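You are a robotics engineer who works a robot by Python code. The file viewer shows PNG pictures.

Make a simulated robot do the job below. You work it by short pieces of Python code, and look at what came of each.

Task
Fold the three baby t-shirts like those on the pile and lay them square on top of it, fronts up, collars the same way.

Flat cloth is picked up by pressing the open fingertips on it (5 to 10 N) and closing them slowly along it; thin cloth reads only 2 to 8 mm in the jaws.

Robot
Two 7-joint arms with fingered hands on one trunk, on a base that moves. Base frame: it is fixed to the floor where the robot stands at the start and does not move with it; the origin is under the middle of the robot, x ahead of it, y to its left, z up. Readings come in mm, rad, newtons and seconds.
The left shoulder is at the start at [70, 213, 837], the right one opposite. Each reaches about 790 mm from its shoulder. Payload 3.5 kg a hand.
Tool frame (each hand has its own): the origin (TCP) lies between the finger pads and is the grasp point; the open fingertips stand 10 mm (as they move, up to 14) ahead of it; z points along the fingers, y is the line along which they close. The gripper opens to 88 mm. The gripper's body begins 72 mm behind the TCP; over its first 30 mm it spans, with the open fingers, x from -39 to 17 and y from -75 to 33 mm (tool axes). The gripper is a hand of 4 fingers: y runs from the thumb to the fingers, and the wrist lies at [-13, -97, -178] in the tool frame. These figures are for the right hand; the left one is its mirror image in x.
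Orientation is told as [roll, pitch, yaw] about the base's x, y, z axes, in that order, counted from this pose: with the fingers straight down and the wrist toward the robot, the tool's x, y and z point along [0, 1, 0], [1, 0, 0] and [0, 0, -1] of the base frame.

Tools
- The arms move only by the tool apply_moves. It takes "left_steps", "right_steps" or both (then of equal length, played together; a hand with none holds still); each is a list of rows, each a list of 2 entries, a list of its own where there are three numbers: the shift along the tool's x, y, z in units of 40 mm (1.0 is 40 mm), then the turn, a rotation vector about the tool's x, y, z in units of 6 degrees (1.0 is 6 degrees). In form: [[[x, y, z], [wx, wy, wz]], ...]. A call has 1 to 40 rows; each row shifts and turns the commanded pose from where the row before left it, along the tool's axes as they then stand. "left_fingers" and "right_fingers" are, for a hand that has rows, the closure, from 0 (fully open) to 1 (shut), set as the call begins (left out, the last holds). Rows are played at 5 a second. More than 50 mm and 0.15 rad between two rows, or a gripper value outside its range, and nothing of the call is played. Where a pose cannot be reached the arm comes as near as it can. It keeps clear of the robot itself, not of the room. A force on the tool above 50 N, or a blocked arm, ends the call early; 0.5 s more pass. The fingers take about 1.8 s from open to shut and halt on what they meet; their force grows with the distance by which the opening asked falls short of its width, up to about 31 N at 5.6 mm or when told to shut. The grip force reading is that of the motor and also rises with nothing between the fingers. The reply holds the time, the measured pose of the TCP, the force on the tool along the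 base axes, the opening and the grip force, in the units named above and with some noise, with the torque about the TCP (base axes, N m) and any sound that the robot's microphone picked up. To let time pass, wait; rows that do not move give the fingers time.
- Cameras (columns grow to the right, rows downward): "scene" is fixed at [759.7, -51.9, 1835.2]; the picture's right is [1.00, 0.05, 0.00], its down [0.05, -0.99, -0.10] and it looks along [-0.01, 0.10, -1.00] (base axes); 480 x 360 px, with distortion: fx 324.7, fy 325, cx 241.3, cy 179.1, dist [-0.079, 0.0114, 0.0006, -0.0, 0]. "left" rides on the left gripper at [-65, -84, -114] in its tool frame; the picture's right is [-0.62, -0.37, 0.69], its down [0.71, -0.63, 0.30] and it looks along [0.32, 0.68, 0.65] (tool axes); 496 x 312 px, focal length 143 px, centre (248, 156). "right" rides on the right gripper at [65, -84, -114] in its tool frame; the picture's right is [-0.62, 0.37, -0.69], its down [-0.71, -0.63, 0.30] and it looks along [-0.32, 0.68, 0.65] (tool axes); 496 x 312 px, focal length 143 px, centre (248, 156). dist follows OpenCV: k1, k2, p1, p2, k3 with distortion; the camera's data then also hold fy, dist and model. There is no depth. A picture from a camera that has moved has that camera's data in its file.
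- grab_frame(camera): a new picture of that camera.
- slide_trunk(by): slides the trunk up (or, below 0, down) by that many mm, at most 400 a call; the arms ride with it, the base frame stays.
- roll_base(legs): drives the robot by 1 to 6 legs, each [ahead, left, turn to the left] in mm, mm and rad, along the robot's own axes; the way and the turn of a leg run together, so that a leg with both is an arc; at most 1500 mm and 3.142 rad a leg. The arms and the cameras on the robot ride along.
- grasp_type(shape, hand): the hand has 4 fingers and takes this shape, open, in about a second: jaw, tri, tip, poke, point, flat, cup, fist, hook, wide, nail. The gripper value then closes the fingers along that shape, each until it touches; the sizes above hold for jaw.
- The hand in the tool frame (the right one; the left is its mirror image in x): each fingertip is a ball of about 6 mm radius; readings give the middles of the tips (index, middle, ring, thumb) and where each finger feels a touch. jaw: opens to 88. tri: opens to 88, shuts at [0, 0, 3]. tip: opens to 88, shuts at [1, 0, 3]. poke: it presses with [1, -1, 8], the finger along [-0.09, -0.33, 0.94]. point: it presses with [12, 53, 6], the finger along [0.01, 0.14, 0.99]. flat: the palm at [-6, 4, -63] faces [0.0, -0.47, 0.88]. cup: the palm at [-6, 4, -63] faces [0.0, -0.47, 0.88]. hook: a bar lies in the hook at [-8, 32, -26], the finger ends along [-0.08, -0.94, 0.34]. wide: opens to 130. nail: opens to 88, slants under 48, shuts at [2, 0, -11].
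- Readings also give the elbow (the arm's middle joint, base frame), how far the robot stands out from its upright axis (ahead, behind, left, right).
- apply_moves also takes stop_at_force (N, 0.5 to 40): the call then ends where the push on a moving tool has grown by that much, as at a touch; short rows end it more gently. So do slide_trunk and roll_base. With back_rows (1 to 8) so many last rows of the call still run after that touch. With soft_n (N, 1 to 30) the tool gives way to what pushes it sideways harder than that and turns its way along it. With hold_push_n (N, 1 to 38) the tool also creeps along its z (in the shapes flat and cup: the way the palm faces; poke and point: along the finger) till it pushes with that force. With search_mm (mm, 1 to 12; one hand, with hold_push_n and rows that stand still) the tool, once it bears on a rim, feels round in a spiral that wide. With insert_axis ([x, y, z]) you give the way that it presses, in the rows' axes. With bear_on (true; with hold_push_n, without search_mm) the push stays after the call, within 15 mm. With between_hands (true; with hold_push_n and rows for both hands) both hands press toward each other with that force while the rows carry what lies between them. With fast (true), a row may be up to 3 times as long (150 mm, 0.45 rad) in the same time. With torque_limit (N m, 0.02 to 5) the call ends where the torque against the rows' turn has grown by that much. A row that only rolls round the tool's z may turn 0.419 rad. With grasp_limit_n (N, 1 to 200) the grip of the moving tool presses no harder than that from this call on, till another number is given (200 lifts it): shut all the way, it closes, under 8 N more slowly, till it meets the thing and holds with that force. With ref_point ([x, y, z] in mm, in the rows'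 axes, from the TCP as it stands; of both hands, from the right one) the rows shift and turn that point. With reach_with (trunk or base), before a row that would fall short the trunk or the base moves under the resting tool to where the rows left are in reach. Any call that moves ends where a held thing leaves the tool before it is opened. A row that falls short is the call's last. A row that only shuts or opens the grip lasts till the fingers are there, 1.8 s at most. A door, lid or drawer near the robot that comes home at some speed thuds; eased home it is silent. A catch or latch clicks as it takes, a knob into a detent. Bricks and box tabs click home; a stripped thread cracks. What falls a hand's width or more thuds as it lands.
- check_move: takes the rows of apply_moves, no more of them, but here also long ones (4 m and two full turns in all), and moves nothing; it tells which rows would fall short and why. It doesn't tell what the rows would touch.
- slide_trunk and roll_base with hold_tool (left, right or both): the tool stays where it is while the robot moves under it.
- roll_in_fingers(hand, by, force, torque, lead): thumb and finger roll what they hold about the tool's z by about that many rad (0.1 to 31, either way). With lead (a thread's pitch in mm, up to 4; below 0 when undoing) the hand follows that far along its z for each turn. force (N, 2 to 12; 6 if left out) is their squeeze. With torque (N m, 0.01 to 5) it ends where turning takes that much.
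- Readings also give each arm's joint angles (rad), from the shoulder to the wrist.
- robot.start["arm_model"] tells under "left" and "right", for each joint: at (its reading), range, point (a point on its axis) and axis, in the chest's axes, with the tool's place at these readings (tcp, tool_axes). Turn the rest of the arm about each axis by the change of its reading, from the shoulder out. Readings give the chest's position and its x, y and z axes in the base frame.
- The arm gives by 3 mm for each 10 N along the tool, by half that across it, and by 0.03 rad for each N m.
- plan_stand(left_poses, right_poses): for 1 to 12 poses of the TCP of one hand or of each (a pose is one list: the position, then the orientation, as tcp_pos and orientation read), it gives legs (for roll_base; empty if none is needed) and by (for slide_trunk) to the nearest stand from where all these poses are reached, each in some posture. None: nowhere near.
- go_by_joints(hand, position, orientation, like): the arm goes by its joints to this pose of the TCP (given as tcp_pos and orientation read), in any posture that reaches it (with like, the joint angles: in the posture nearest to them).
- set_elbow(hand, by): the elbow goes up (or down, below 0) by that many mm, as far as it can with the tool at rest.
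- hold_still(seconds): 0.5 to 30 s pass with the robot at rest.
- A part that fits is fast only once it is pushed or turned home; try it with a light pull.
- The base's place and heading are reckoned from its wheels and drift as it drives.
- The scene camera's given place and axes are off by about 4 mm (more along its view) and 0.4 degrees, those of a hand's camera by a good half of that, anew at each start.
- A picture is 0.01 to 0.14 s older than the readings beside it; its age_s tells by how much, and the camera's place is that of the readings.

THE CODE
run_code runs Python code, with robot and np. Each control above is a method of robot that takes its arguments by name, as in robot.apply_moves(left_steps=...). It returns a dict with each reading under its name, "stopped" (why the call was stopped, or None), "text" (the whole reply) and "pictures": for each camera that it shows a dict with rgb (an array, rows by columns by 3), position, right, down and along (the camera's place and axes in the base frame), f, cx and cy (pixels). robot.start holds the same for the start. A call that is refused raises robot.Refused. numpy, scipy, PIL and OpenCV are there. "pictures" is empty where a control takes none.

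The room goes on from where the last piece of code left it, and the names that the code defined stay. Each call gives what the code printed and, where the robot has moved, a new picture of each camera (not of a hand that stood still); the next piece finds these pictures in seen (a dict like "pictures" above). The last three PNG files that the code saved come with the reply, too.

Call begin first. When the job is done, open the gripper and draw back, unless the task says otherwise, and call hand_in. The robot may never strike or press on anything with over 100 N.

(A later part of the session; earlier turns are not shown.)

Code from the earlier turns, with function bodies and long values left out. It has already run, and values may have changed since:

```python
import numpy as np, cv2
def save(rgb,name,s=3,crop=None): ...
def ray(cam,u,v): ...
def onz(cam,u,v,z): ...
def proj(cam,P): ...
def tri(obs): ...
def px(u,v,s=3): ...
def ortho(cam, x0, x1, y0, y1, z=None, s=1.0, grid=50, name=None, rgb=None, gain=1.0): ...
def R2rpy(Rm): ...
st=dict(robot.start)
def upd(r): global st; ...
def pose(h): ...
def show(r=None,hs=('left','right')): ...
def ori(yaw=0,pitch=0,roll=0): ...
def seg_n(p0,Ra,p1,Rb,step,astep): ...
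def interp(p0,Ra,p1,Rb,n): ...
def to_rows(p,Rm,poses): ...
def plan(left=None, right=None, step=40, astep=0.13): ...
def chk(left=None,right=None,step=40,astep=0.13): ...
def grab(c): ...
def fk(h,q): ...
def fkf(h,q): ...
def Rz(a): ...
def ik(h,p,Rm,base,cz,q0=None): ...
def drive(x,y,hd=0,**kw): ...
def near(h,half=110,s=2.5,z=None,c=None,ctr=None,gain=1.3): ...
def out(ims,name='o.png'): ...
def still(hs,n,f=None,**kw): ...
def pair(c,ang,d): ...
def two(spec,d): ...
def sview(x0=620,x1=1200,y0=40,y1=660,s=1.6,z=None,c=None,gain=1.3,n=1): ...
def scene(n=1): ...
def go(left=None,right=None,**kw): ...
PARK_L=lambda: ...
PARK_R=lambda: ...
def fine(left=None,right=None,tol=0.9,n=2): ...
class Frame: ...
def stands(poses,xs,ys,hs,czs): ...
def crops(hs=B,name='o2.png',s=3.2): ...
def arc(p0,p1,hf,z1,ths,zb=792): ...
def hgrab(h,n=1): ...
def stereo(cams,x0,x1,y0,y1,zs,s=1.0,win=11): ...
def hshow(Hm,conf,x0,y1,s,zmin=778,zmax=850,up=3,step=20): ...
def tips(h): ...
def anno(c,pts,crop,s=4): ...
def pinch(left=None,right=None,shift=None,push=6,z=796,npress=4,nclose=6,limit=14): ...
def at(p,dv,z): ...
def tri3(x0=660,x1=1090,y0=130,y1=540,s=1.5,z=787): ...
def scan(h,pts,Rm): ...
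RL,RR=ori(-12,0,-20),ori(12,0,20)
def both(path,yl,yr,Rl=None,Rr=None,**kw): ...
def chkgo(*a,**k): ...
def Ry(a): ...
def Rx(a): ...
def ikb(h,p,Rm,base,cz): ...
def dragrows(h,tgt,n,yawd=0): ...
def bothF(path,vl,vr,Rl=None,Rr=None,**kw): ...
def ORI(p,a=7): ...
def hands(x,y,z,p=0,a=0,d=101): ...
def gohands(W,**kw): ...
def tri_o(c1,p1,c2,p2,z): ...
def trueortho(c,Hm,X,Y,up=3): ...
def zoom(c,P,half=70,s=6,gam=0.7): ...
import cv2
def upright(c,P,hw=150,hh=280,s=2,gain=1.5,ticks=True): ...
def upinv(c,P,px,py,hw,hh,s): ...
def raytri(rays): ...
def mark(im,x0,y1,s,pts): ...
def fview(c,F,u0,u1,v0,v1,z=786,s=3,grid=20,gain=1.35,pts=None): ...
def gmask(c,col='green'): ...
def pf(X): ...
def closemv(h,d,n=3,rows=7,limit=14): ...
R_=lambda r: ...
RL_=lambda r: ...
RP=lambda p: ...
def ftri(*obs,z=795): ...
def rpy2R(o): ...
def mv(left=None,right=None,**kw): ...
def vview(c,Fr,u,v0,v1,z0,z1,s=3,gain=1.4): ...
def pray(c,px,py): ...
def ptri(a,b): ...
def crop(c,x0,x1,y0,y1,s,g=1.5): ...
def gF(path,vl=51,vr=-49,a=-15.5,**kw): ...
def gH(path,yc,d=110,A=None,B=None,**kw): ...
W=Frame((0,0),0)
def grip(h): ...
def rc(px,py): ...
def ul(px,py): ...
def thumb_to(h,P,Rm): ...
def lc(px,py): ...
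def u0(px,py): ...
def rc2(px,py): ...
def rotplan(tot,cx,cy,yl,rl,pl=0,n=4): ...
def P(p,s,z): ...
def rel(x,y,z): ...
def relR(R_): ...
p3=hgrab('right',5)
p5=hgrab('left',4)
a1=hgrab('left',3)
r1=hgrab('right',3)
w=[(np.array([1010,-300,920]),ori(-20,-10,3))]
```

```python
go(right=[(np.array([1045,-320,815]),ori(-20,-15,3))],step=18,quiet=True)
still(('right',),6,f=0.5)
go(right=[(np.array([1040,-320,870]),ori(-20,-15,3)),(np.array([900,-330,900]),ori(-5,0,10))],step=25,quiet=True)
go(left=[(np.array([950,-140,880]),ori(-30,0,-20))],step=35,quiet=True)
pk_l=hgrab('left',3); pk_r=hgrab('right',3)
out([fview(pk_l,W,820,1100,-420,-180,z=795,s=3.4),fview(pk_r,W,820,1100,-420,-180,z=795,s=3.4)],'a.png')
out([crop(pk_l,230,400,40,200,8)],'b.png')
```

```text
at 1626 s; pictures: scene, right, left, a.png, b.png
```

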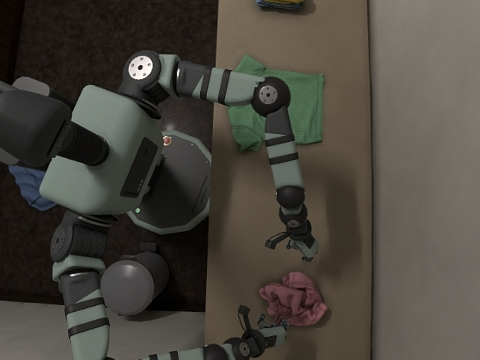

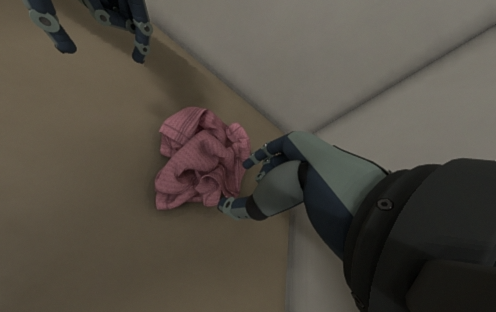

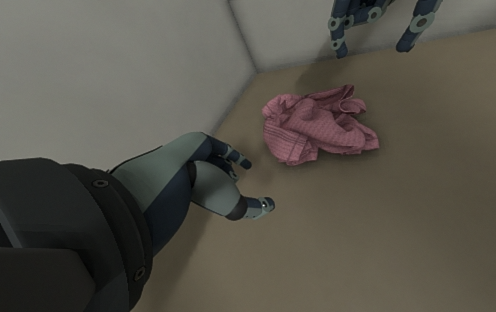

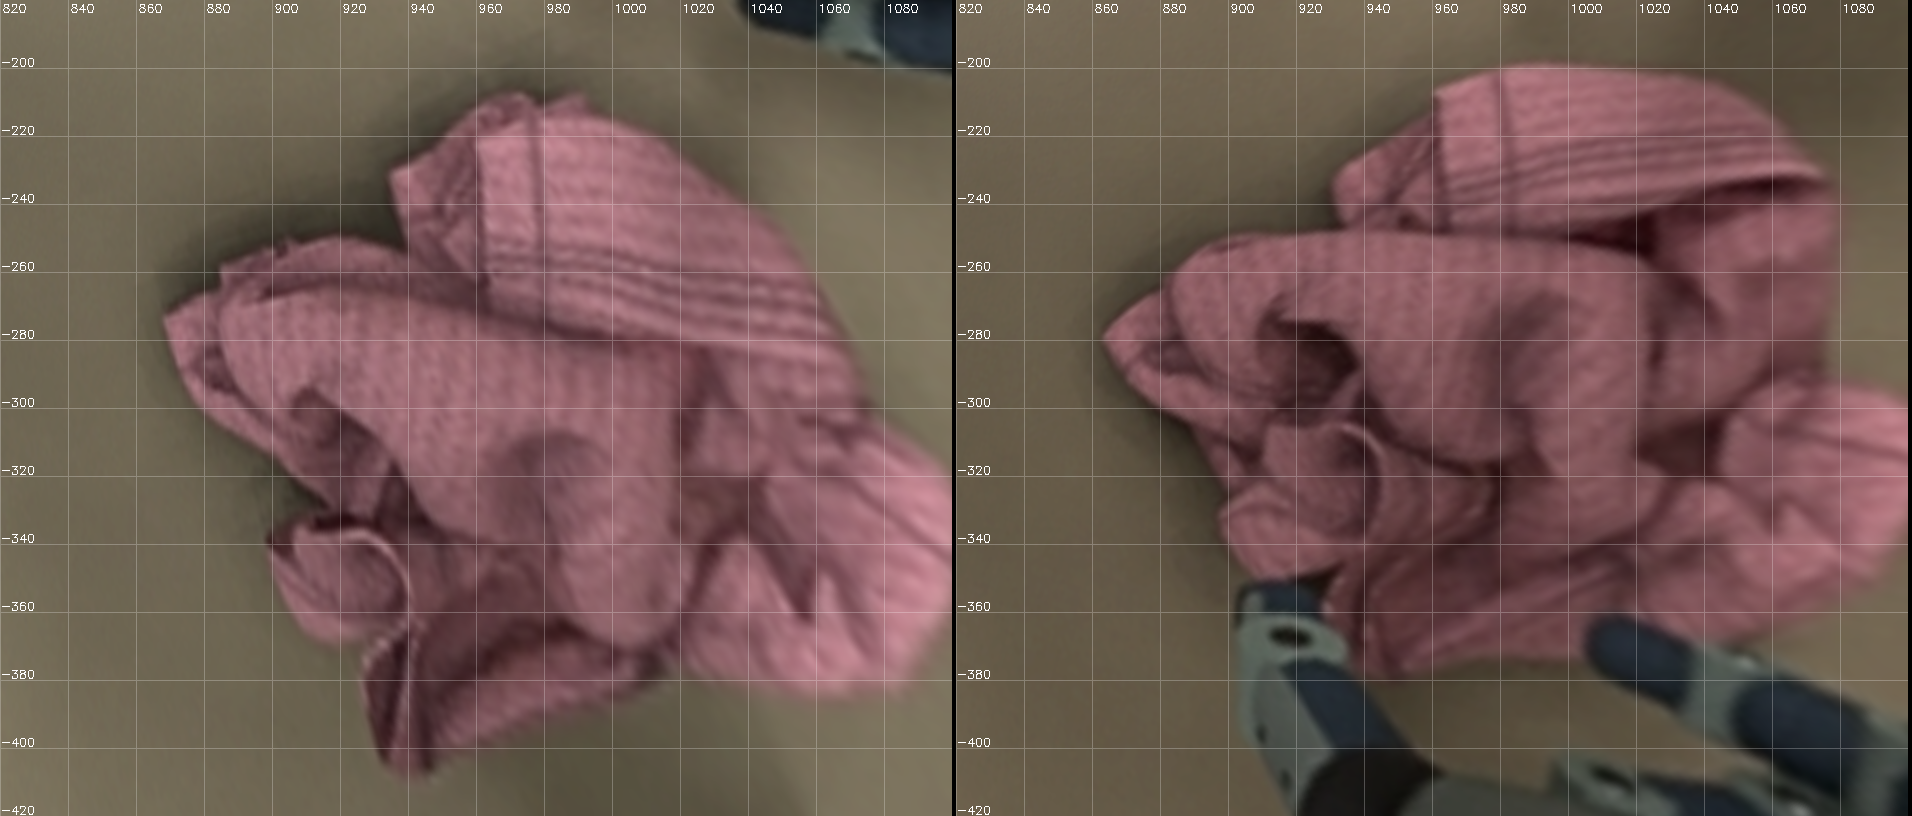

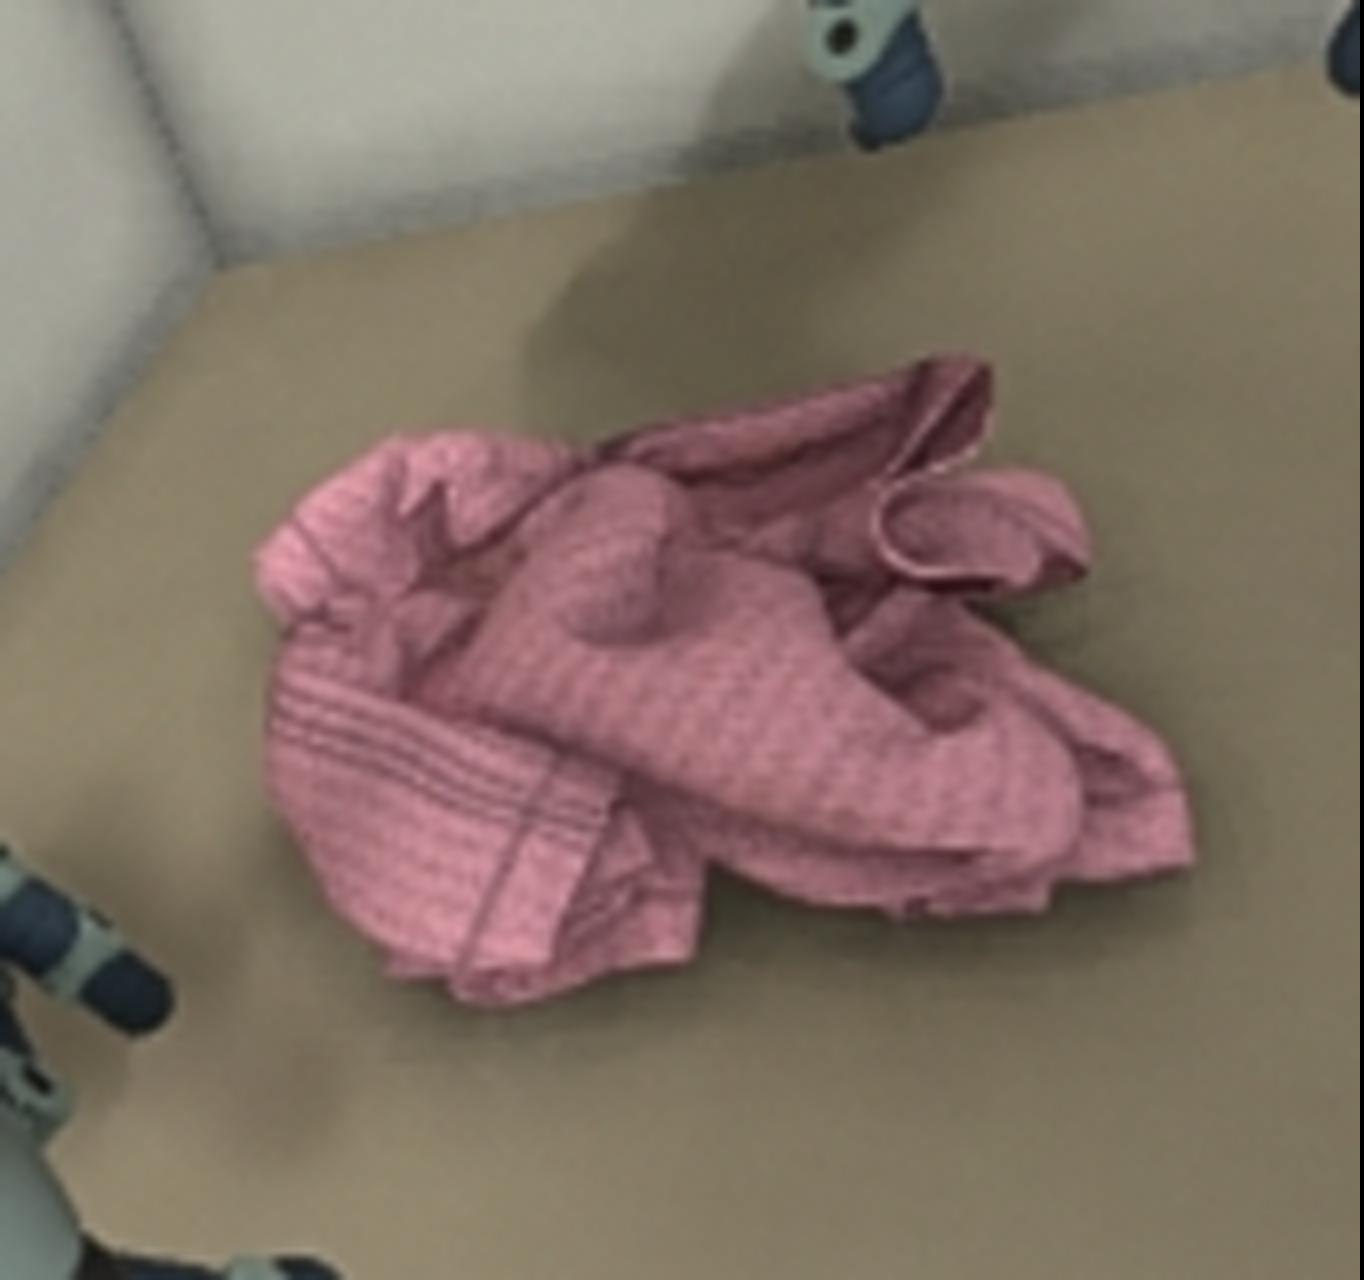

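```python
go(left=[(rel(470,170,1000),relR(RL))],right=[(rel(470,-150,1000),relR(RR))],step=40,quiet=True)
upd(robot.slide_trunk(by=-50))
drive(410,450,10); show()
for (x,y,yaw,p_,r_) in [(1000,420,170,0,0),(1000,420,150,0,0),(1000,420,150,-10,10),(1000,420,135,0,10),(1000,420,120,0,10)]:
    w=[(rel(470,-135,950),relR(ori(60,0,10))),(rel(500,-135,930),relR(ori(110,-10,12))),(np.array([x,y,880]),ori(yaw,p_,r_)),(np.array([x,y,795]),ori(yaw,p_,r_))]
    print(yaw,p_,r_,chk(right=w)['text'][:170])
out([sview(620,1100,100,560,2,785,n=2)],'a.png')
```

```text
base [409.6, 449.0, 0.189] None
t 1633.8 stopped None base [409.6, 449.0, 0.189] chestz 1043.0
  left [836.3, 703.9, 951.7] [-19.9   0.1  -1.1] F [-0.7, -0.2, 0.5] w 42.3 g 0.1
  right [895.0, 388.2, 951.1] [19.5  0.  22.9] F [-0.5, 0.8, 0.3] w 43.8 g 0.0
170 0 0 right hand would fall short: row 21, 24 (row 21: joint 6 at its end (1 is at the shoulder); short by 7.0 mm and 0.07 rad; no clear posture reaches the last pose from here
150 0 0 every row is in reach
right fingertips at the last pose, as now bent (base frame): [[977.0, 435.0, 792.0], [1008.0, 425.0, 834.0], [1017.0, 436.0, 842.0], [1026.0, 407.0,
150 -10 10 right hand would fall short: row 17, 18, 21 (row 17: joint 6 at its end (1 is at the shoulder); short by 10.0 mm and 0.052 rad; no clear posture reaches the last pose fro
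135 0 10 right hand would fall short: row 17, 20 (row 17: the arm is stretched; short by 4.0 mm and 0.017 rad; no clear posture reaches the last pose from here; it does with the b
120 0 10 every row is in reach
right fingertips at the last pose, as now bent (base frame): [[987.0, 445.0, 792.0], [1015.0, 425.0, 832.0], [1030.0, 430.0, 837.0], [1015.0, 396.0,
at 1634 s; pictures: scene, right, left, a.png
```

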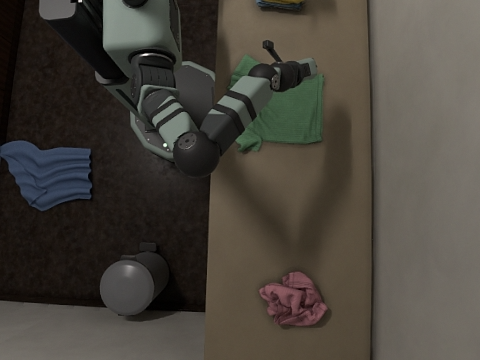

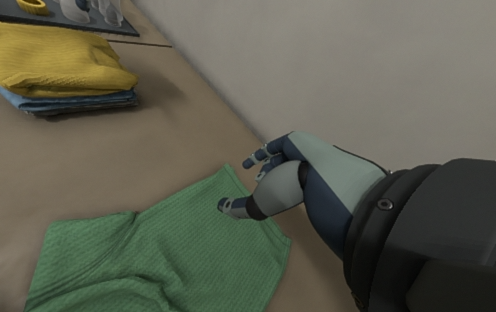

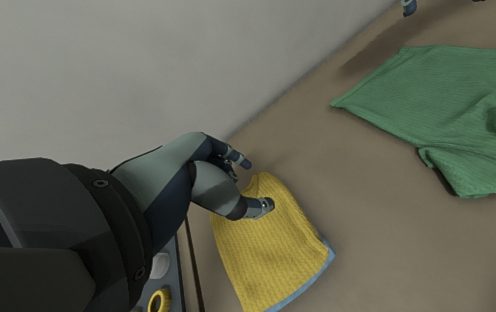

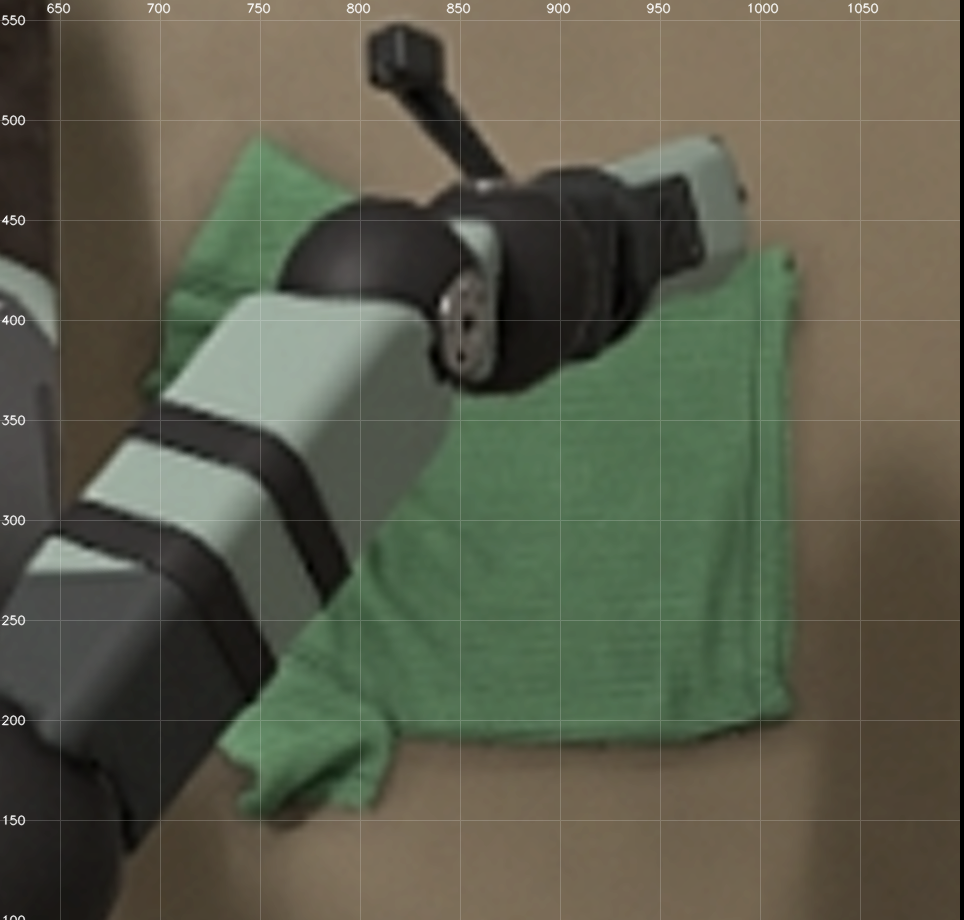

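```python
drive(416,310,25)
Rc=ori(165,0,0)
w=[(rel(470,-135,950),relR(ori(60,0,10))),(rel(500,-135,930),relR(ori(110,-10,12))),(np.array([1000,420,860]),Rc),(np.array([1000,420,830]),Rc)]
print(chk(right=w+[(np.array([1000,420,792]),Rc)])['text'][:170])
go(right=w,step=35,quiet=True,rf=0.74)
go(left=[(np.array([860,520,880]),ori(15,0,-25))],step=35,quiet=True)
show()
cl=hgrab('left',2); cr=hgrab('right',2)
out([fview(cl,W,930,1080,350,480,z=786,s=6,pts=tips('right')),fview(cr,W,930,1080,350,480,z=786,s=6,pts=tips('right'))],'a.png')
```

```text
base [417.1, 302.4, 0.442] None
every row is in reach
right fingertips at the last pose, as now bent (base frame): [[973.0, 427.0, 789.0], [1005.0, 426.0, 832.0], [1011.0, 438.0, 840.0], [1027.0, 412.0,
t 1643.0 stopped None base [417.1, 302.4, 0.44] chestz 1042.5
  left [860.8, 517.8, 880.2] [-24.9  -0.2  15. ] F [0.2, -0.8, 0.0] w 42.3 g 0.0
  right [1002.7, 418.8, 830.3] [  0.    0.2 165. ] F [-0.1, -0.5, 0.3] w 23.2 g 0.0
at 1643 s; pictures: scene, right, left, a.png
```

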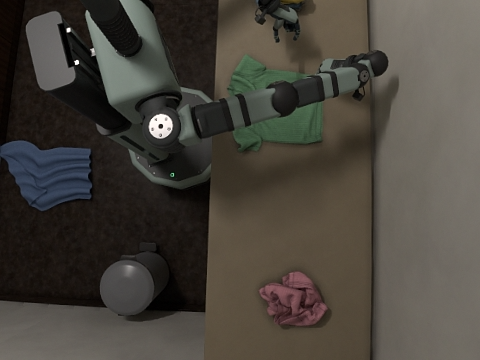

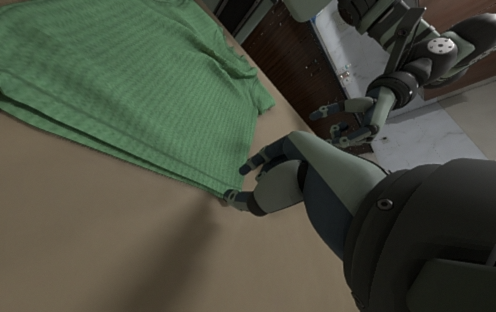

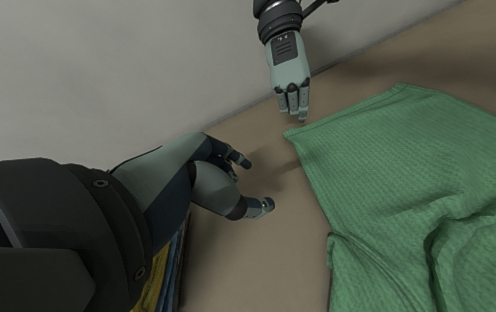

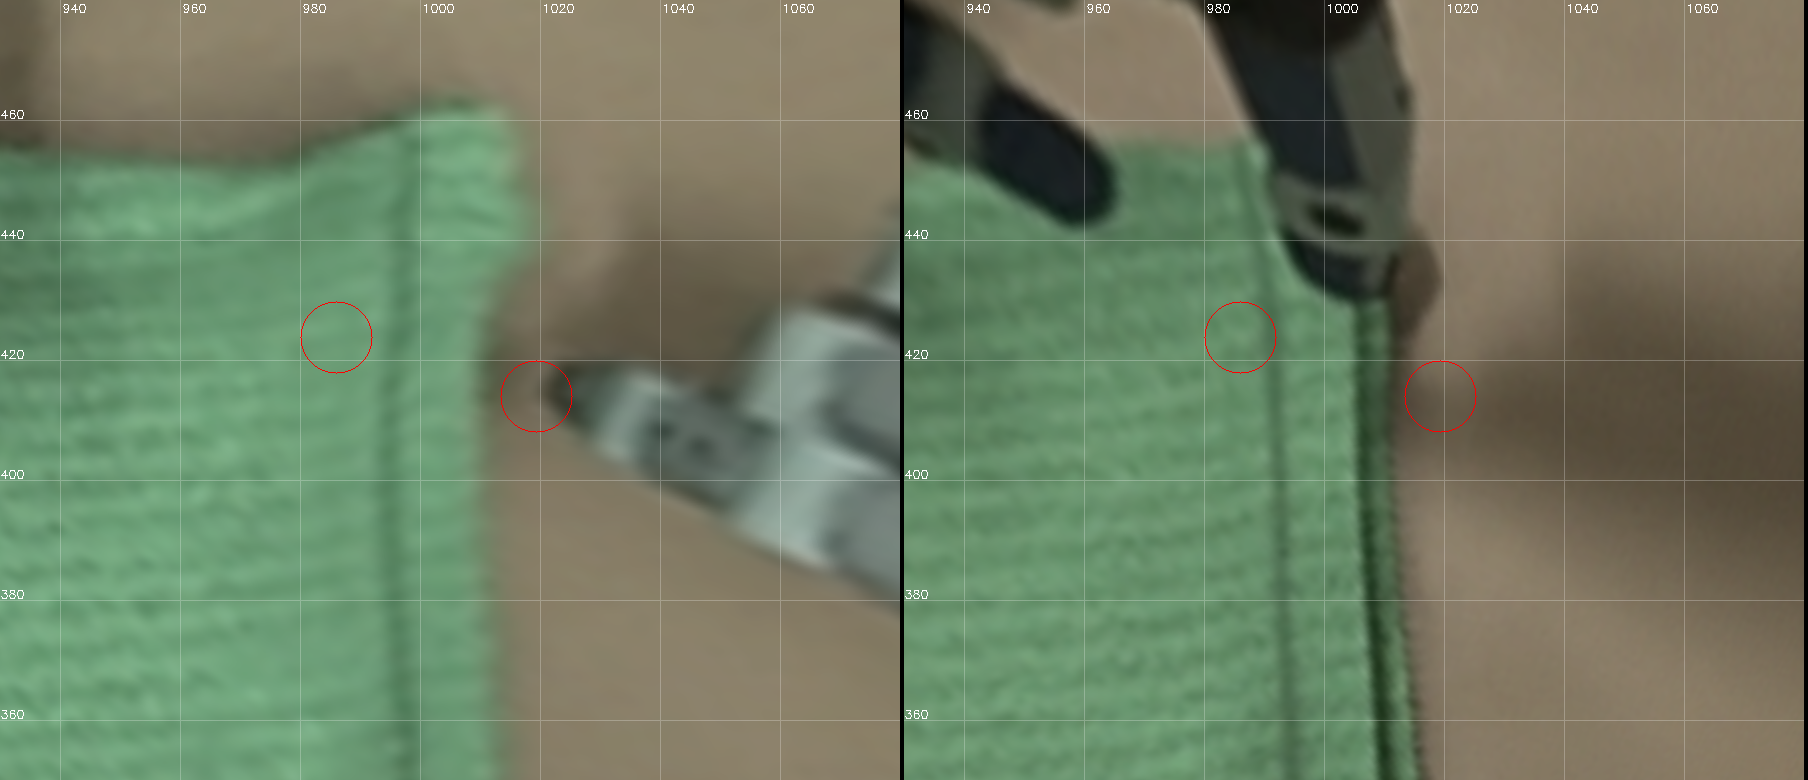

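```python
Rc=ori(168,0,0)
print(chk(right=[(np.array([985,440,792]),Rc)])['text'][:100])
go(right=[(np.array([984,441,815]),Rc)],step=20,quiet=True)
fine(right=(np.array([984,441,815]),Rc))
pinch(right=((984,441),Rc),push=6.5,z=794,limit=12)
p=pose('right')[0]
go(right=[(p+[-5,-5,35],Rc)],step=14,quiet=True)
print(grip('right'))
cl=hgrab('left',2); cr=hgrab('right',2)
out([crop(cl,230,370,70,200,6),crop(cr,170,310,110,240,6)],'a.png')
```

```text
every row is in reach
right fingertips at the last pose, as now bent (base frame): [[966.0, 444.0, 7
t 1647.2 stopped None base [417.1, 302.4, 0.44] chestz 1039.4
  right [985.1, 441.9, 792.0] [  0.2   0.2 168. ] F [0.4, -0.9, 6.4] w 24.2 g 0.0
t 1648.9 stopped None base [417.1, 302.4, 0.44] chestz 1039.5
  right [986.1, 442.5, 793.6] [ -0.3   0.2 168.2] F [2.2, -0.6, 8.1] w 0.0 g 12.4
[[[1.0, 4.4, 4.3], [-0.5, -5.8, 3.4]]]
('right', [2.5, 4.4, 3.9], [-0.1, -3.9, 3.8], 'gap', 8.7, 'dx', 2.6, 'g', 12.2)
at 1650 s; pictures: scene, right, a.png
```

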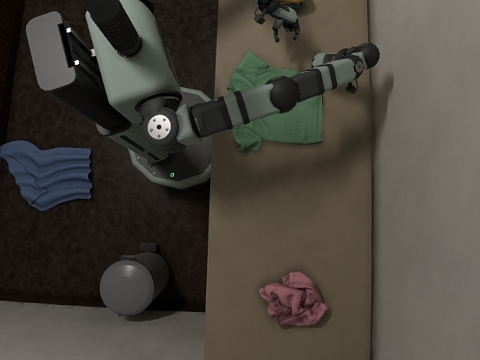

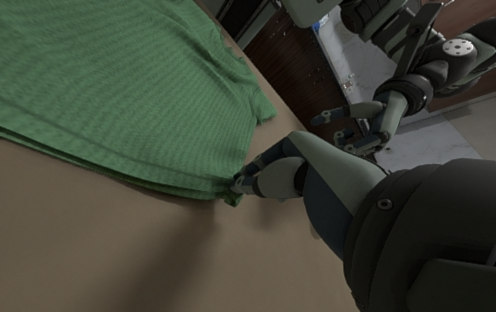

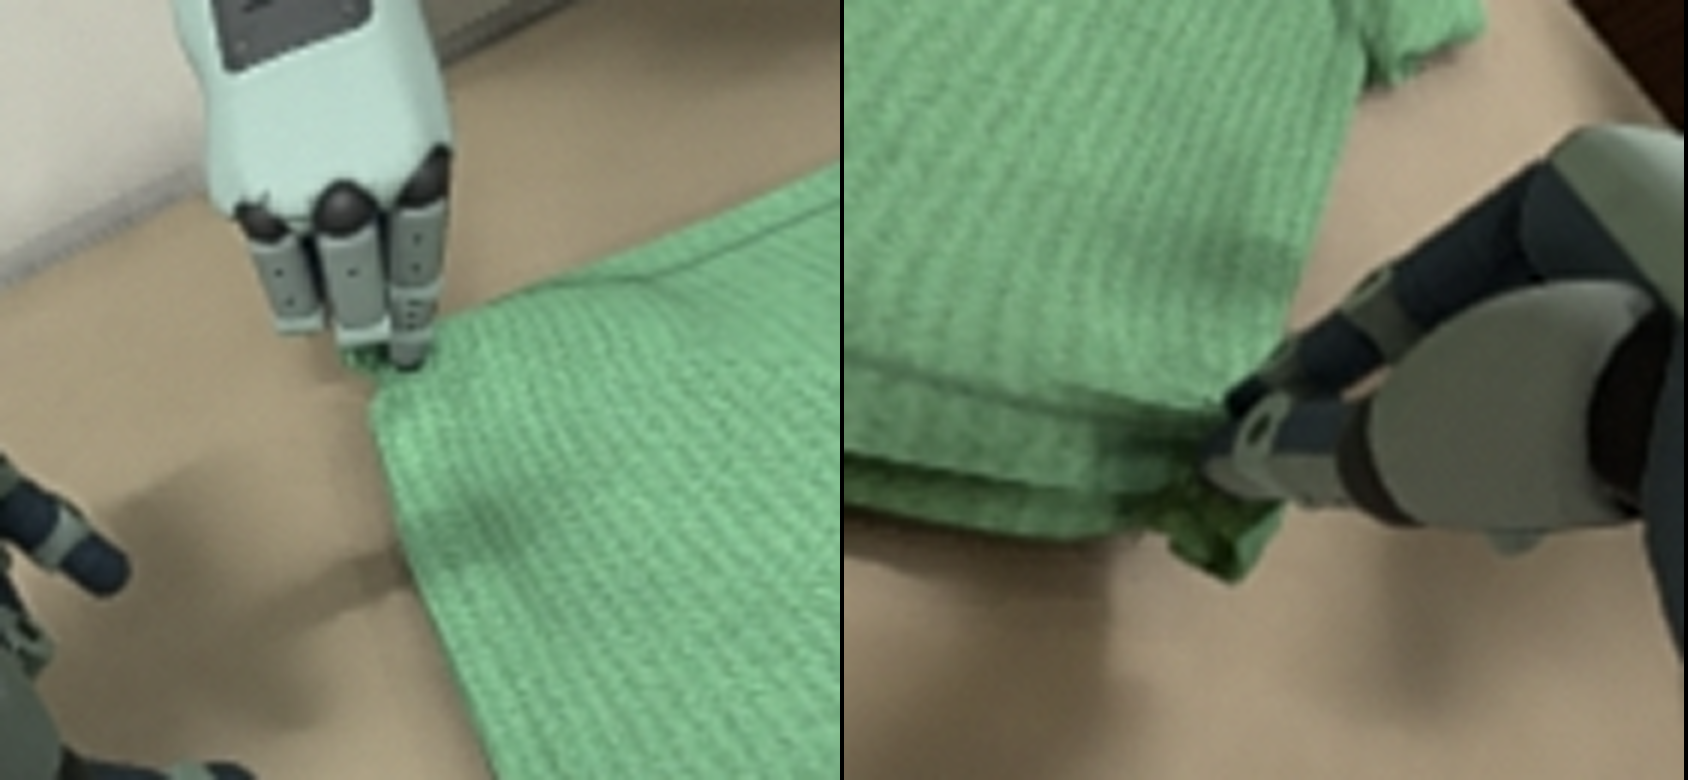

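```python
go(right=[(np.array([988,443,798]),Rc)],step=14,quiet=True)
still(('right',),5,f=0.62)
go(right=[(np.array([980,437,845]),Rc)],step=18,quiet=True)
upd(robot.grasp_type(shape='tri',hand='right'))
still(('right',),6,f=0.68)
print(st['right_fingertips'])
def tipsall(h):
    p,Rm=pose(h); return np.array([p+Rm@np.array(t) for t in st[h+'_fingertips']])
print(tipsall('right'))
cl=hgrab('left',2); cr=hgrab('right',2)
out([fview(cl,W,930,1080,350,480,z=786,s=6,pts=tipsall('right')[[0,1,3]]),fview(cr,W,930,1080,350,480,z=786,s=6,pts=tipsall('right')[[0,1,3]])],'a.png')
```

```text
NOT MOVED: right hand would fall short: row 1 (row 1: the arm is stretched; short by 5.0 mm and 0.0 rad; the last pose is in reach with the trunk moved by -50.0 mm; with reach_with the robot looks for a place from which the rows are in reach)
right fingertips at the last pose, as now bent (base frame): [[984.0, 443.0, 794.0], [992.0, 451.0, 847.0], [998.0, 464.0, 852.0], [994.0, 444.0, 794.0]]
Traceback (most recent call last):
  File "code324", line 1, in <module>
    go(right=[(np.array([988,443,798]),Rc)],step=14,quiet=True)
    ~~^^^^^^^^^^^^^^^^^^^^^^^^^^^^^^^^^^^^^^^^^^^^^^^^^^^^^^^^^
  File "code23", line 3, in go
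    def go(left=None,right=None,**kw): return _go(left,right,**kw)
                                              ~~~^^^^^^^^^^^^^^^^^
  File "code18", line 12, in go
    if not c.startswith('every'): print('NOT MOVED:',c); raise RuntimeError('unreachable')
                                                         ^^^^^^^^^^^^^^^^^^^^^^^^^^^^^^^^^
RuntimeError: unreachable
at 1650 s; pictures: scene
```

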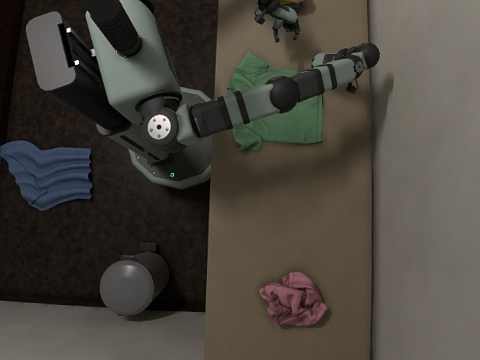

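```python
go(right=[(np.array([978,440,798]),Rc)],step=14,quiet=True)
still(('right',),5,f=0.62)
go(right=[(np.array([972,435,845]),Rc)],step=18,quiet=True)
upd(robot.grasp_type(shape='tri',hand='right'))
still(('right',),6,f=0.68)
print(st['right_fingertips'])
def tipsall(h):
    p,Rm=pose(h); return np.array([p+Rm@np.array(t) for t in st[h+'_fingertips']])
print(tipsall('right'))
cl=hgrab('left',2); cr=hgrab('right',2)
out([fview(cl,W,930,1080,350,480,z=786,s=6,pts=tipsall('right')[[0,1,3]]),fview(cr,W,930,1080,350,480,z=786,s=6,pts=tipsall('right')[[0,1,3]])],'a.png')
```

```text
[[7.3, 19.2, 2.8], [-7.0, 19.6, 3.1], [-21.2, -5.0, -46.1], [0.4, -21.4, 4.1]]
[[950.89413294 432.01212096 842.7881028 ]
 [953.52060764 446.07421877 842.47340311]
 [980.5252083  454.82252812 891.68375391]
 [992.03695916 430.18884421 841.5218041 ]]
at 1658 s; pictures: scene, right, a.png
```

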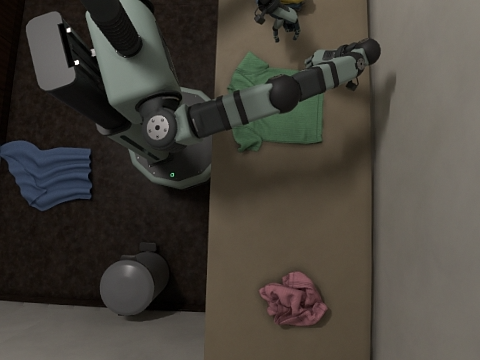

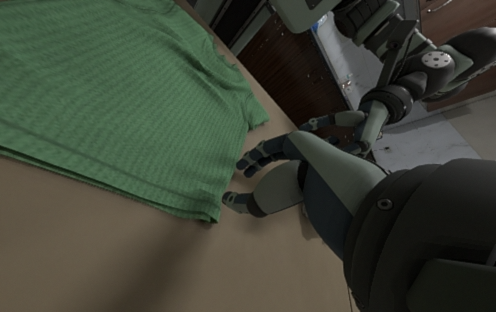

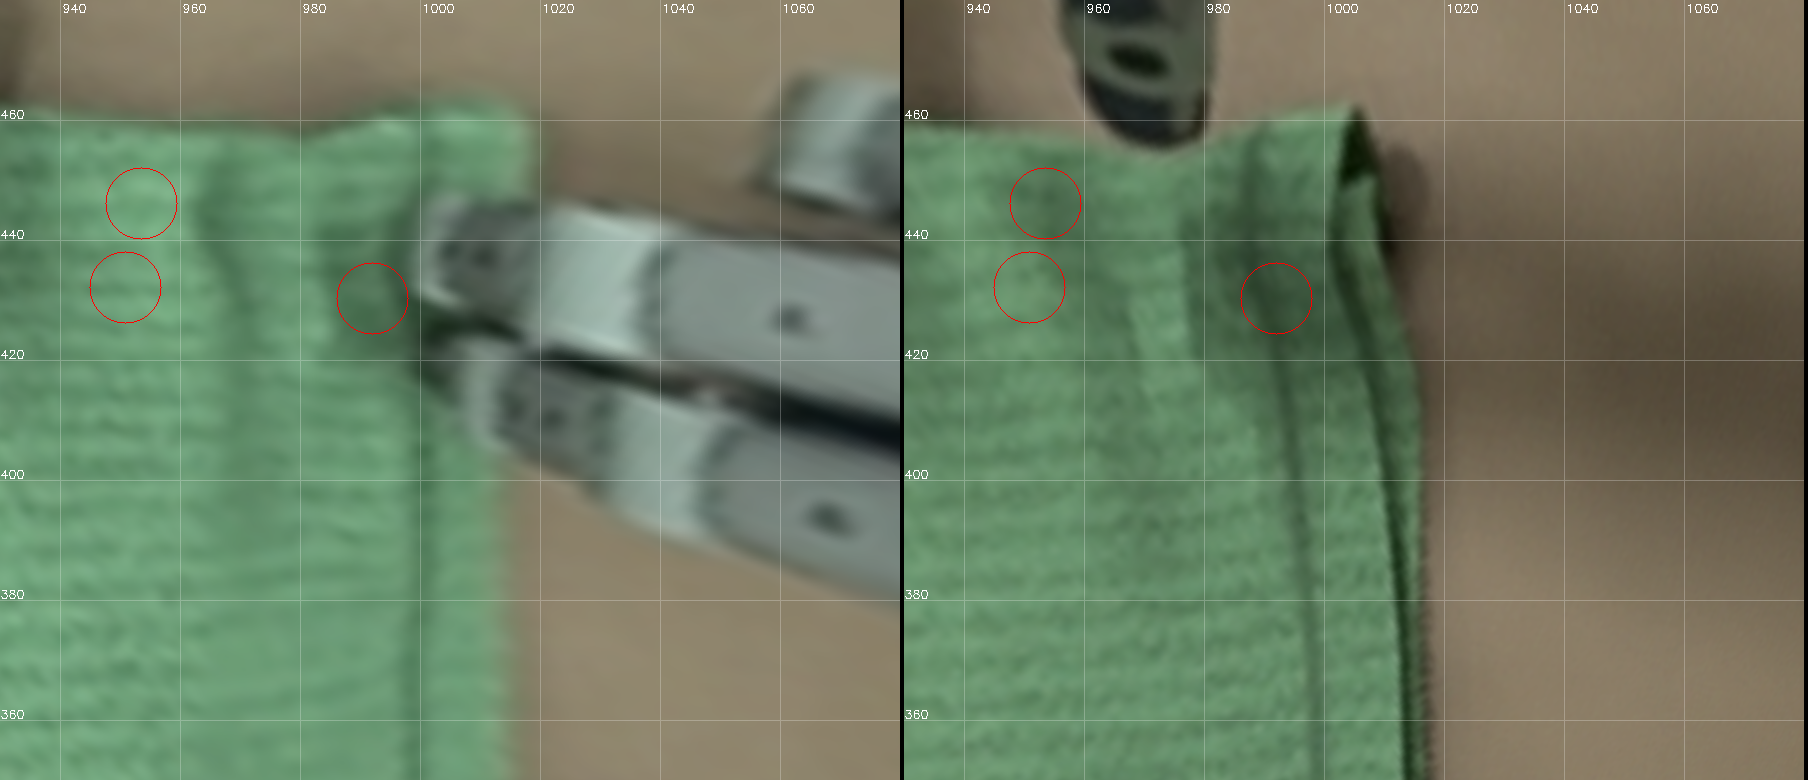

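```python
go(right=[(np.array([979,440,815]),Rc)],step=20,quiet=True)
pinch(right=((979,440),Rc),push=8,z=794,limit=14,nclose=7)
p=pose('right')[0]
go(right=[(p+[-12,-8,45],Rc)],step=14,quiet=True)
print(st['right_fingertips'],st['right_grip_force'],st['right_width'])
cl=hgrab('left',2); cr=hgrab('right',2)
out([crop(cl,230,370,50,180,6),crop(cr,170,310,110,240,6)],'a.png')
```

```text
t 1661.1 stopped None base [417.1, 302.4, 0.44] chestz 1038.6
  right [980.3, 439.5, 792.1] [-1.000e-01  2.000e-01  1.683e+02] F [-0.4, 0.9, 10.2] w 28.2 g 0.1
t 1663.1 stopped None base [417.1, 302.4, 0.44] chestz 1038.5
  right [980.7, 439.3, 792.4] [-1.000e-01  3.000e-01  1.682e+02] F [-0.2, -1.3, 6.1] w 0.0 g 13.6
[[[10.3, 0.5, 2.7], [-0.3, -7.1, 4.4]]]
[[6.3, 1.9, 3.0], [-9.2, 1.6, 3.1], [-20.1, -3.7, -55.4], [-3.0, -6.5, 2.7]] 14.2 0.0
at 1665 s; pictures: scene, right, a.png
```

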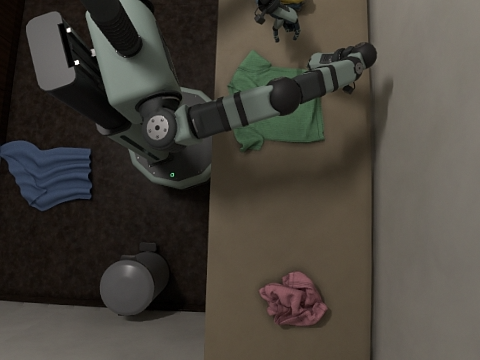

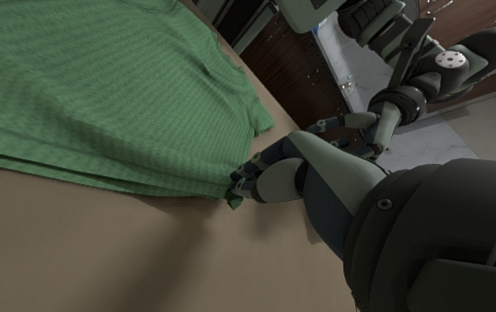

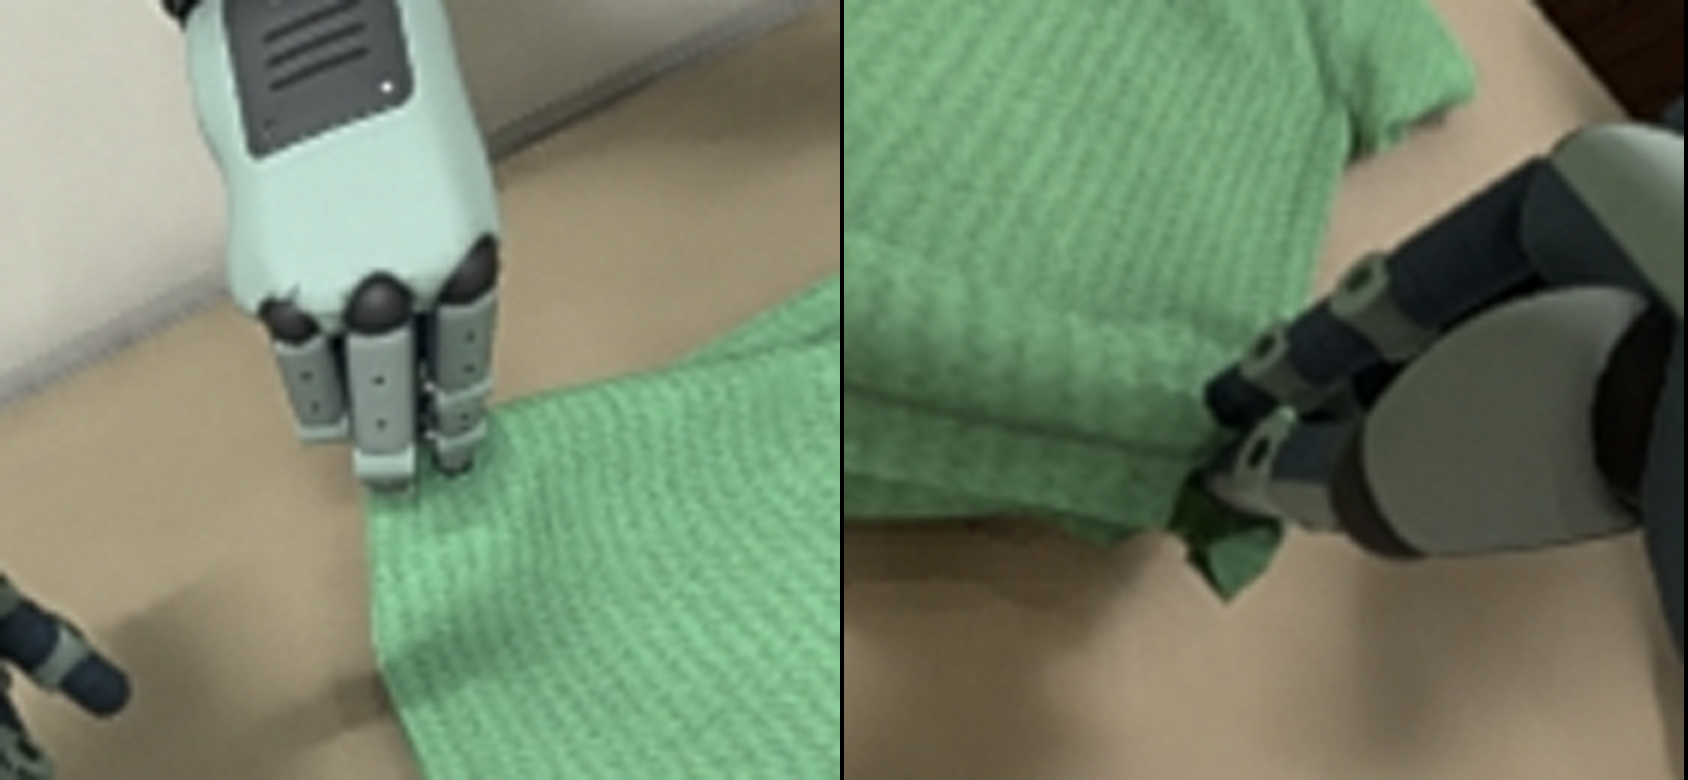

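```python
go(left=[(rel(430,230,1000),relR(RL))],step=40,quiet=True)
w=[(np.array([935,400,930]),ori(165,0,0)),(np.array([885,372,1040]),ori(165,0,0))]
print(chk(right=w)['text'][:100])
go(right=w,step=20,quiet=True)
upd(robot.slide_trunk(by=200)); show()
print(st['right_fingertips'])
drive(390,360,0); show()
w=[(rel(445,-135,1245),ori(110,-10,12)),(rel(450,-135,1245),ori(75,-5,10)),(rel(460,-125,1245),ori(30,0,10)),(rel(460,-115,1245),ori(0,0,10))]
go(right=w,step=25,quiet=True)
print(st['right_fingertips'])
go(left=[(rel(450,60,1020),ori(0,0,-60))],step=30,quiet=True,lf=0.45)
a1=hgrab('left',3); r1=hgrab('right',3)
out([cv2.resize(a1['rgb'],None,fx=3,fy=3,interpolation=cv2.INTER_CUBIC)],'a.png')
out([cv2.resize(r1['rgb'],None,fx=3,fy=3,interpolation=cv2.INTER_CUBIC)],'b.png')
```

```text
every row is in reach
right fingertips at the last pose, as now bent (base frame): [[883.0, 367.0, 1
t 1673.5 stopped None base [417.1, 302.4, 0.44] chestz 1238.0
  left [709.0, 695.1, 1199.3] [-19.9   0.5  13.4] F [-0.3, -0.3, -0.5] w 42.3 g 0.0
  right [885.2, 373.4, 1238.5] [-1.000e-01 -1.000e-01  1.652e+02] F [0.1, -0.6, 0.3] w 0.0 g 14.4
[[6.3, 1.9, 3.0], [-9.2, 1.6, 3.1], [-20.1, -3.7, -55.4], [-3.0, -6.5, 2.7]]
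base [387.8, 366.7, -0.006] None
t 1676.0 stopped None base [387.8, 366.7, -0.006] chestz 1239.2
  left [821.7, 590.0, 1200.5] [-20.1   0.1 -12. ] F [0.7, 0.0, -0.4] w 42.3 g 0.1
  right [842.1, 222.2, 1240.0] [-1.000e-01 -1.000e-01  1.398e+02] F [0.0, -0.5, -0.3] w 0.0 g 13.6
[[5.9, 1.2, 3.1], [-11.2, 2.8, 4.9], [-20.1, -3.7, -55.4], [-4.8, -5.8, 3.3]]
at 1684 s; pictures: scene, right, left, a.png, b.png
```

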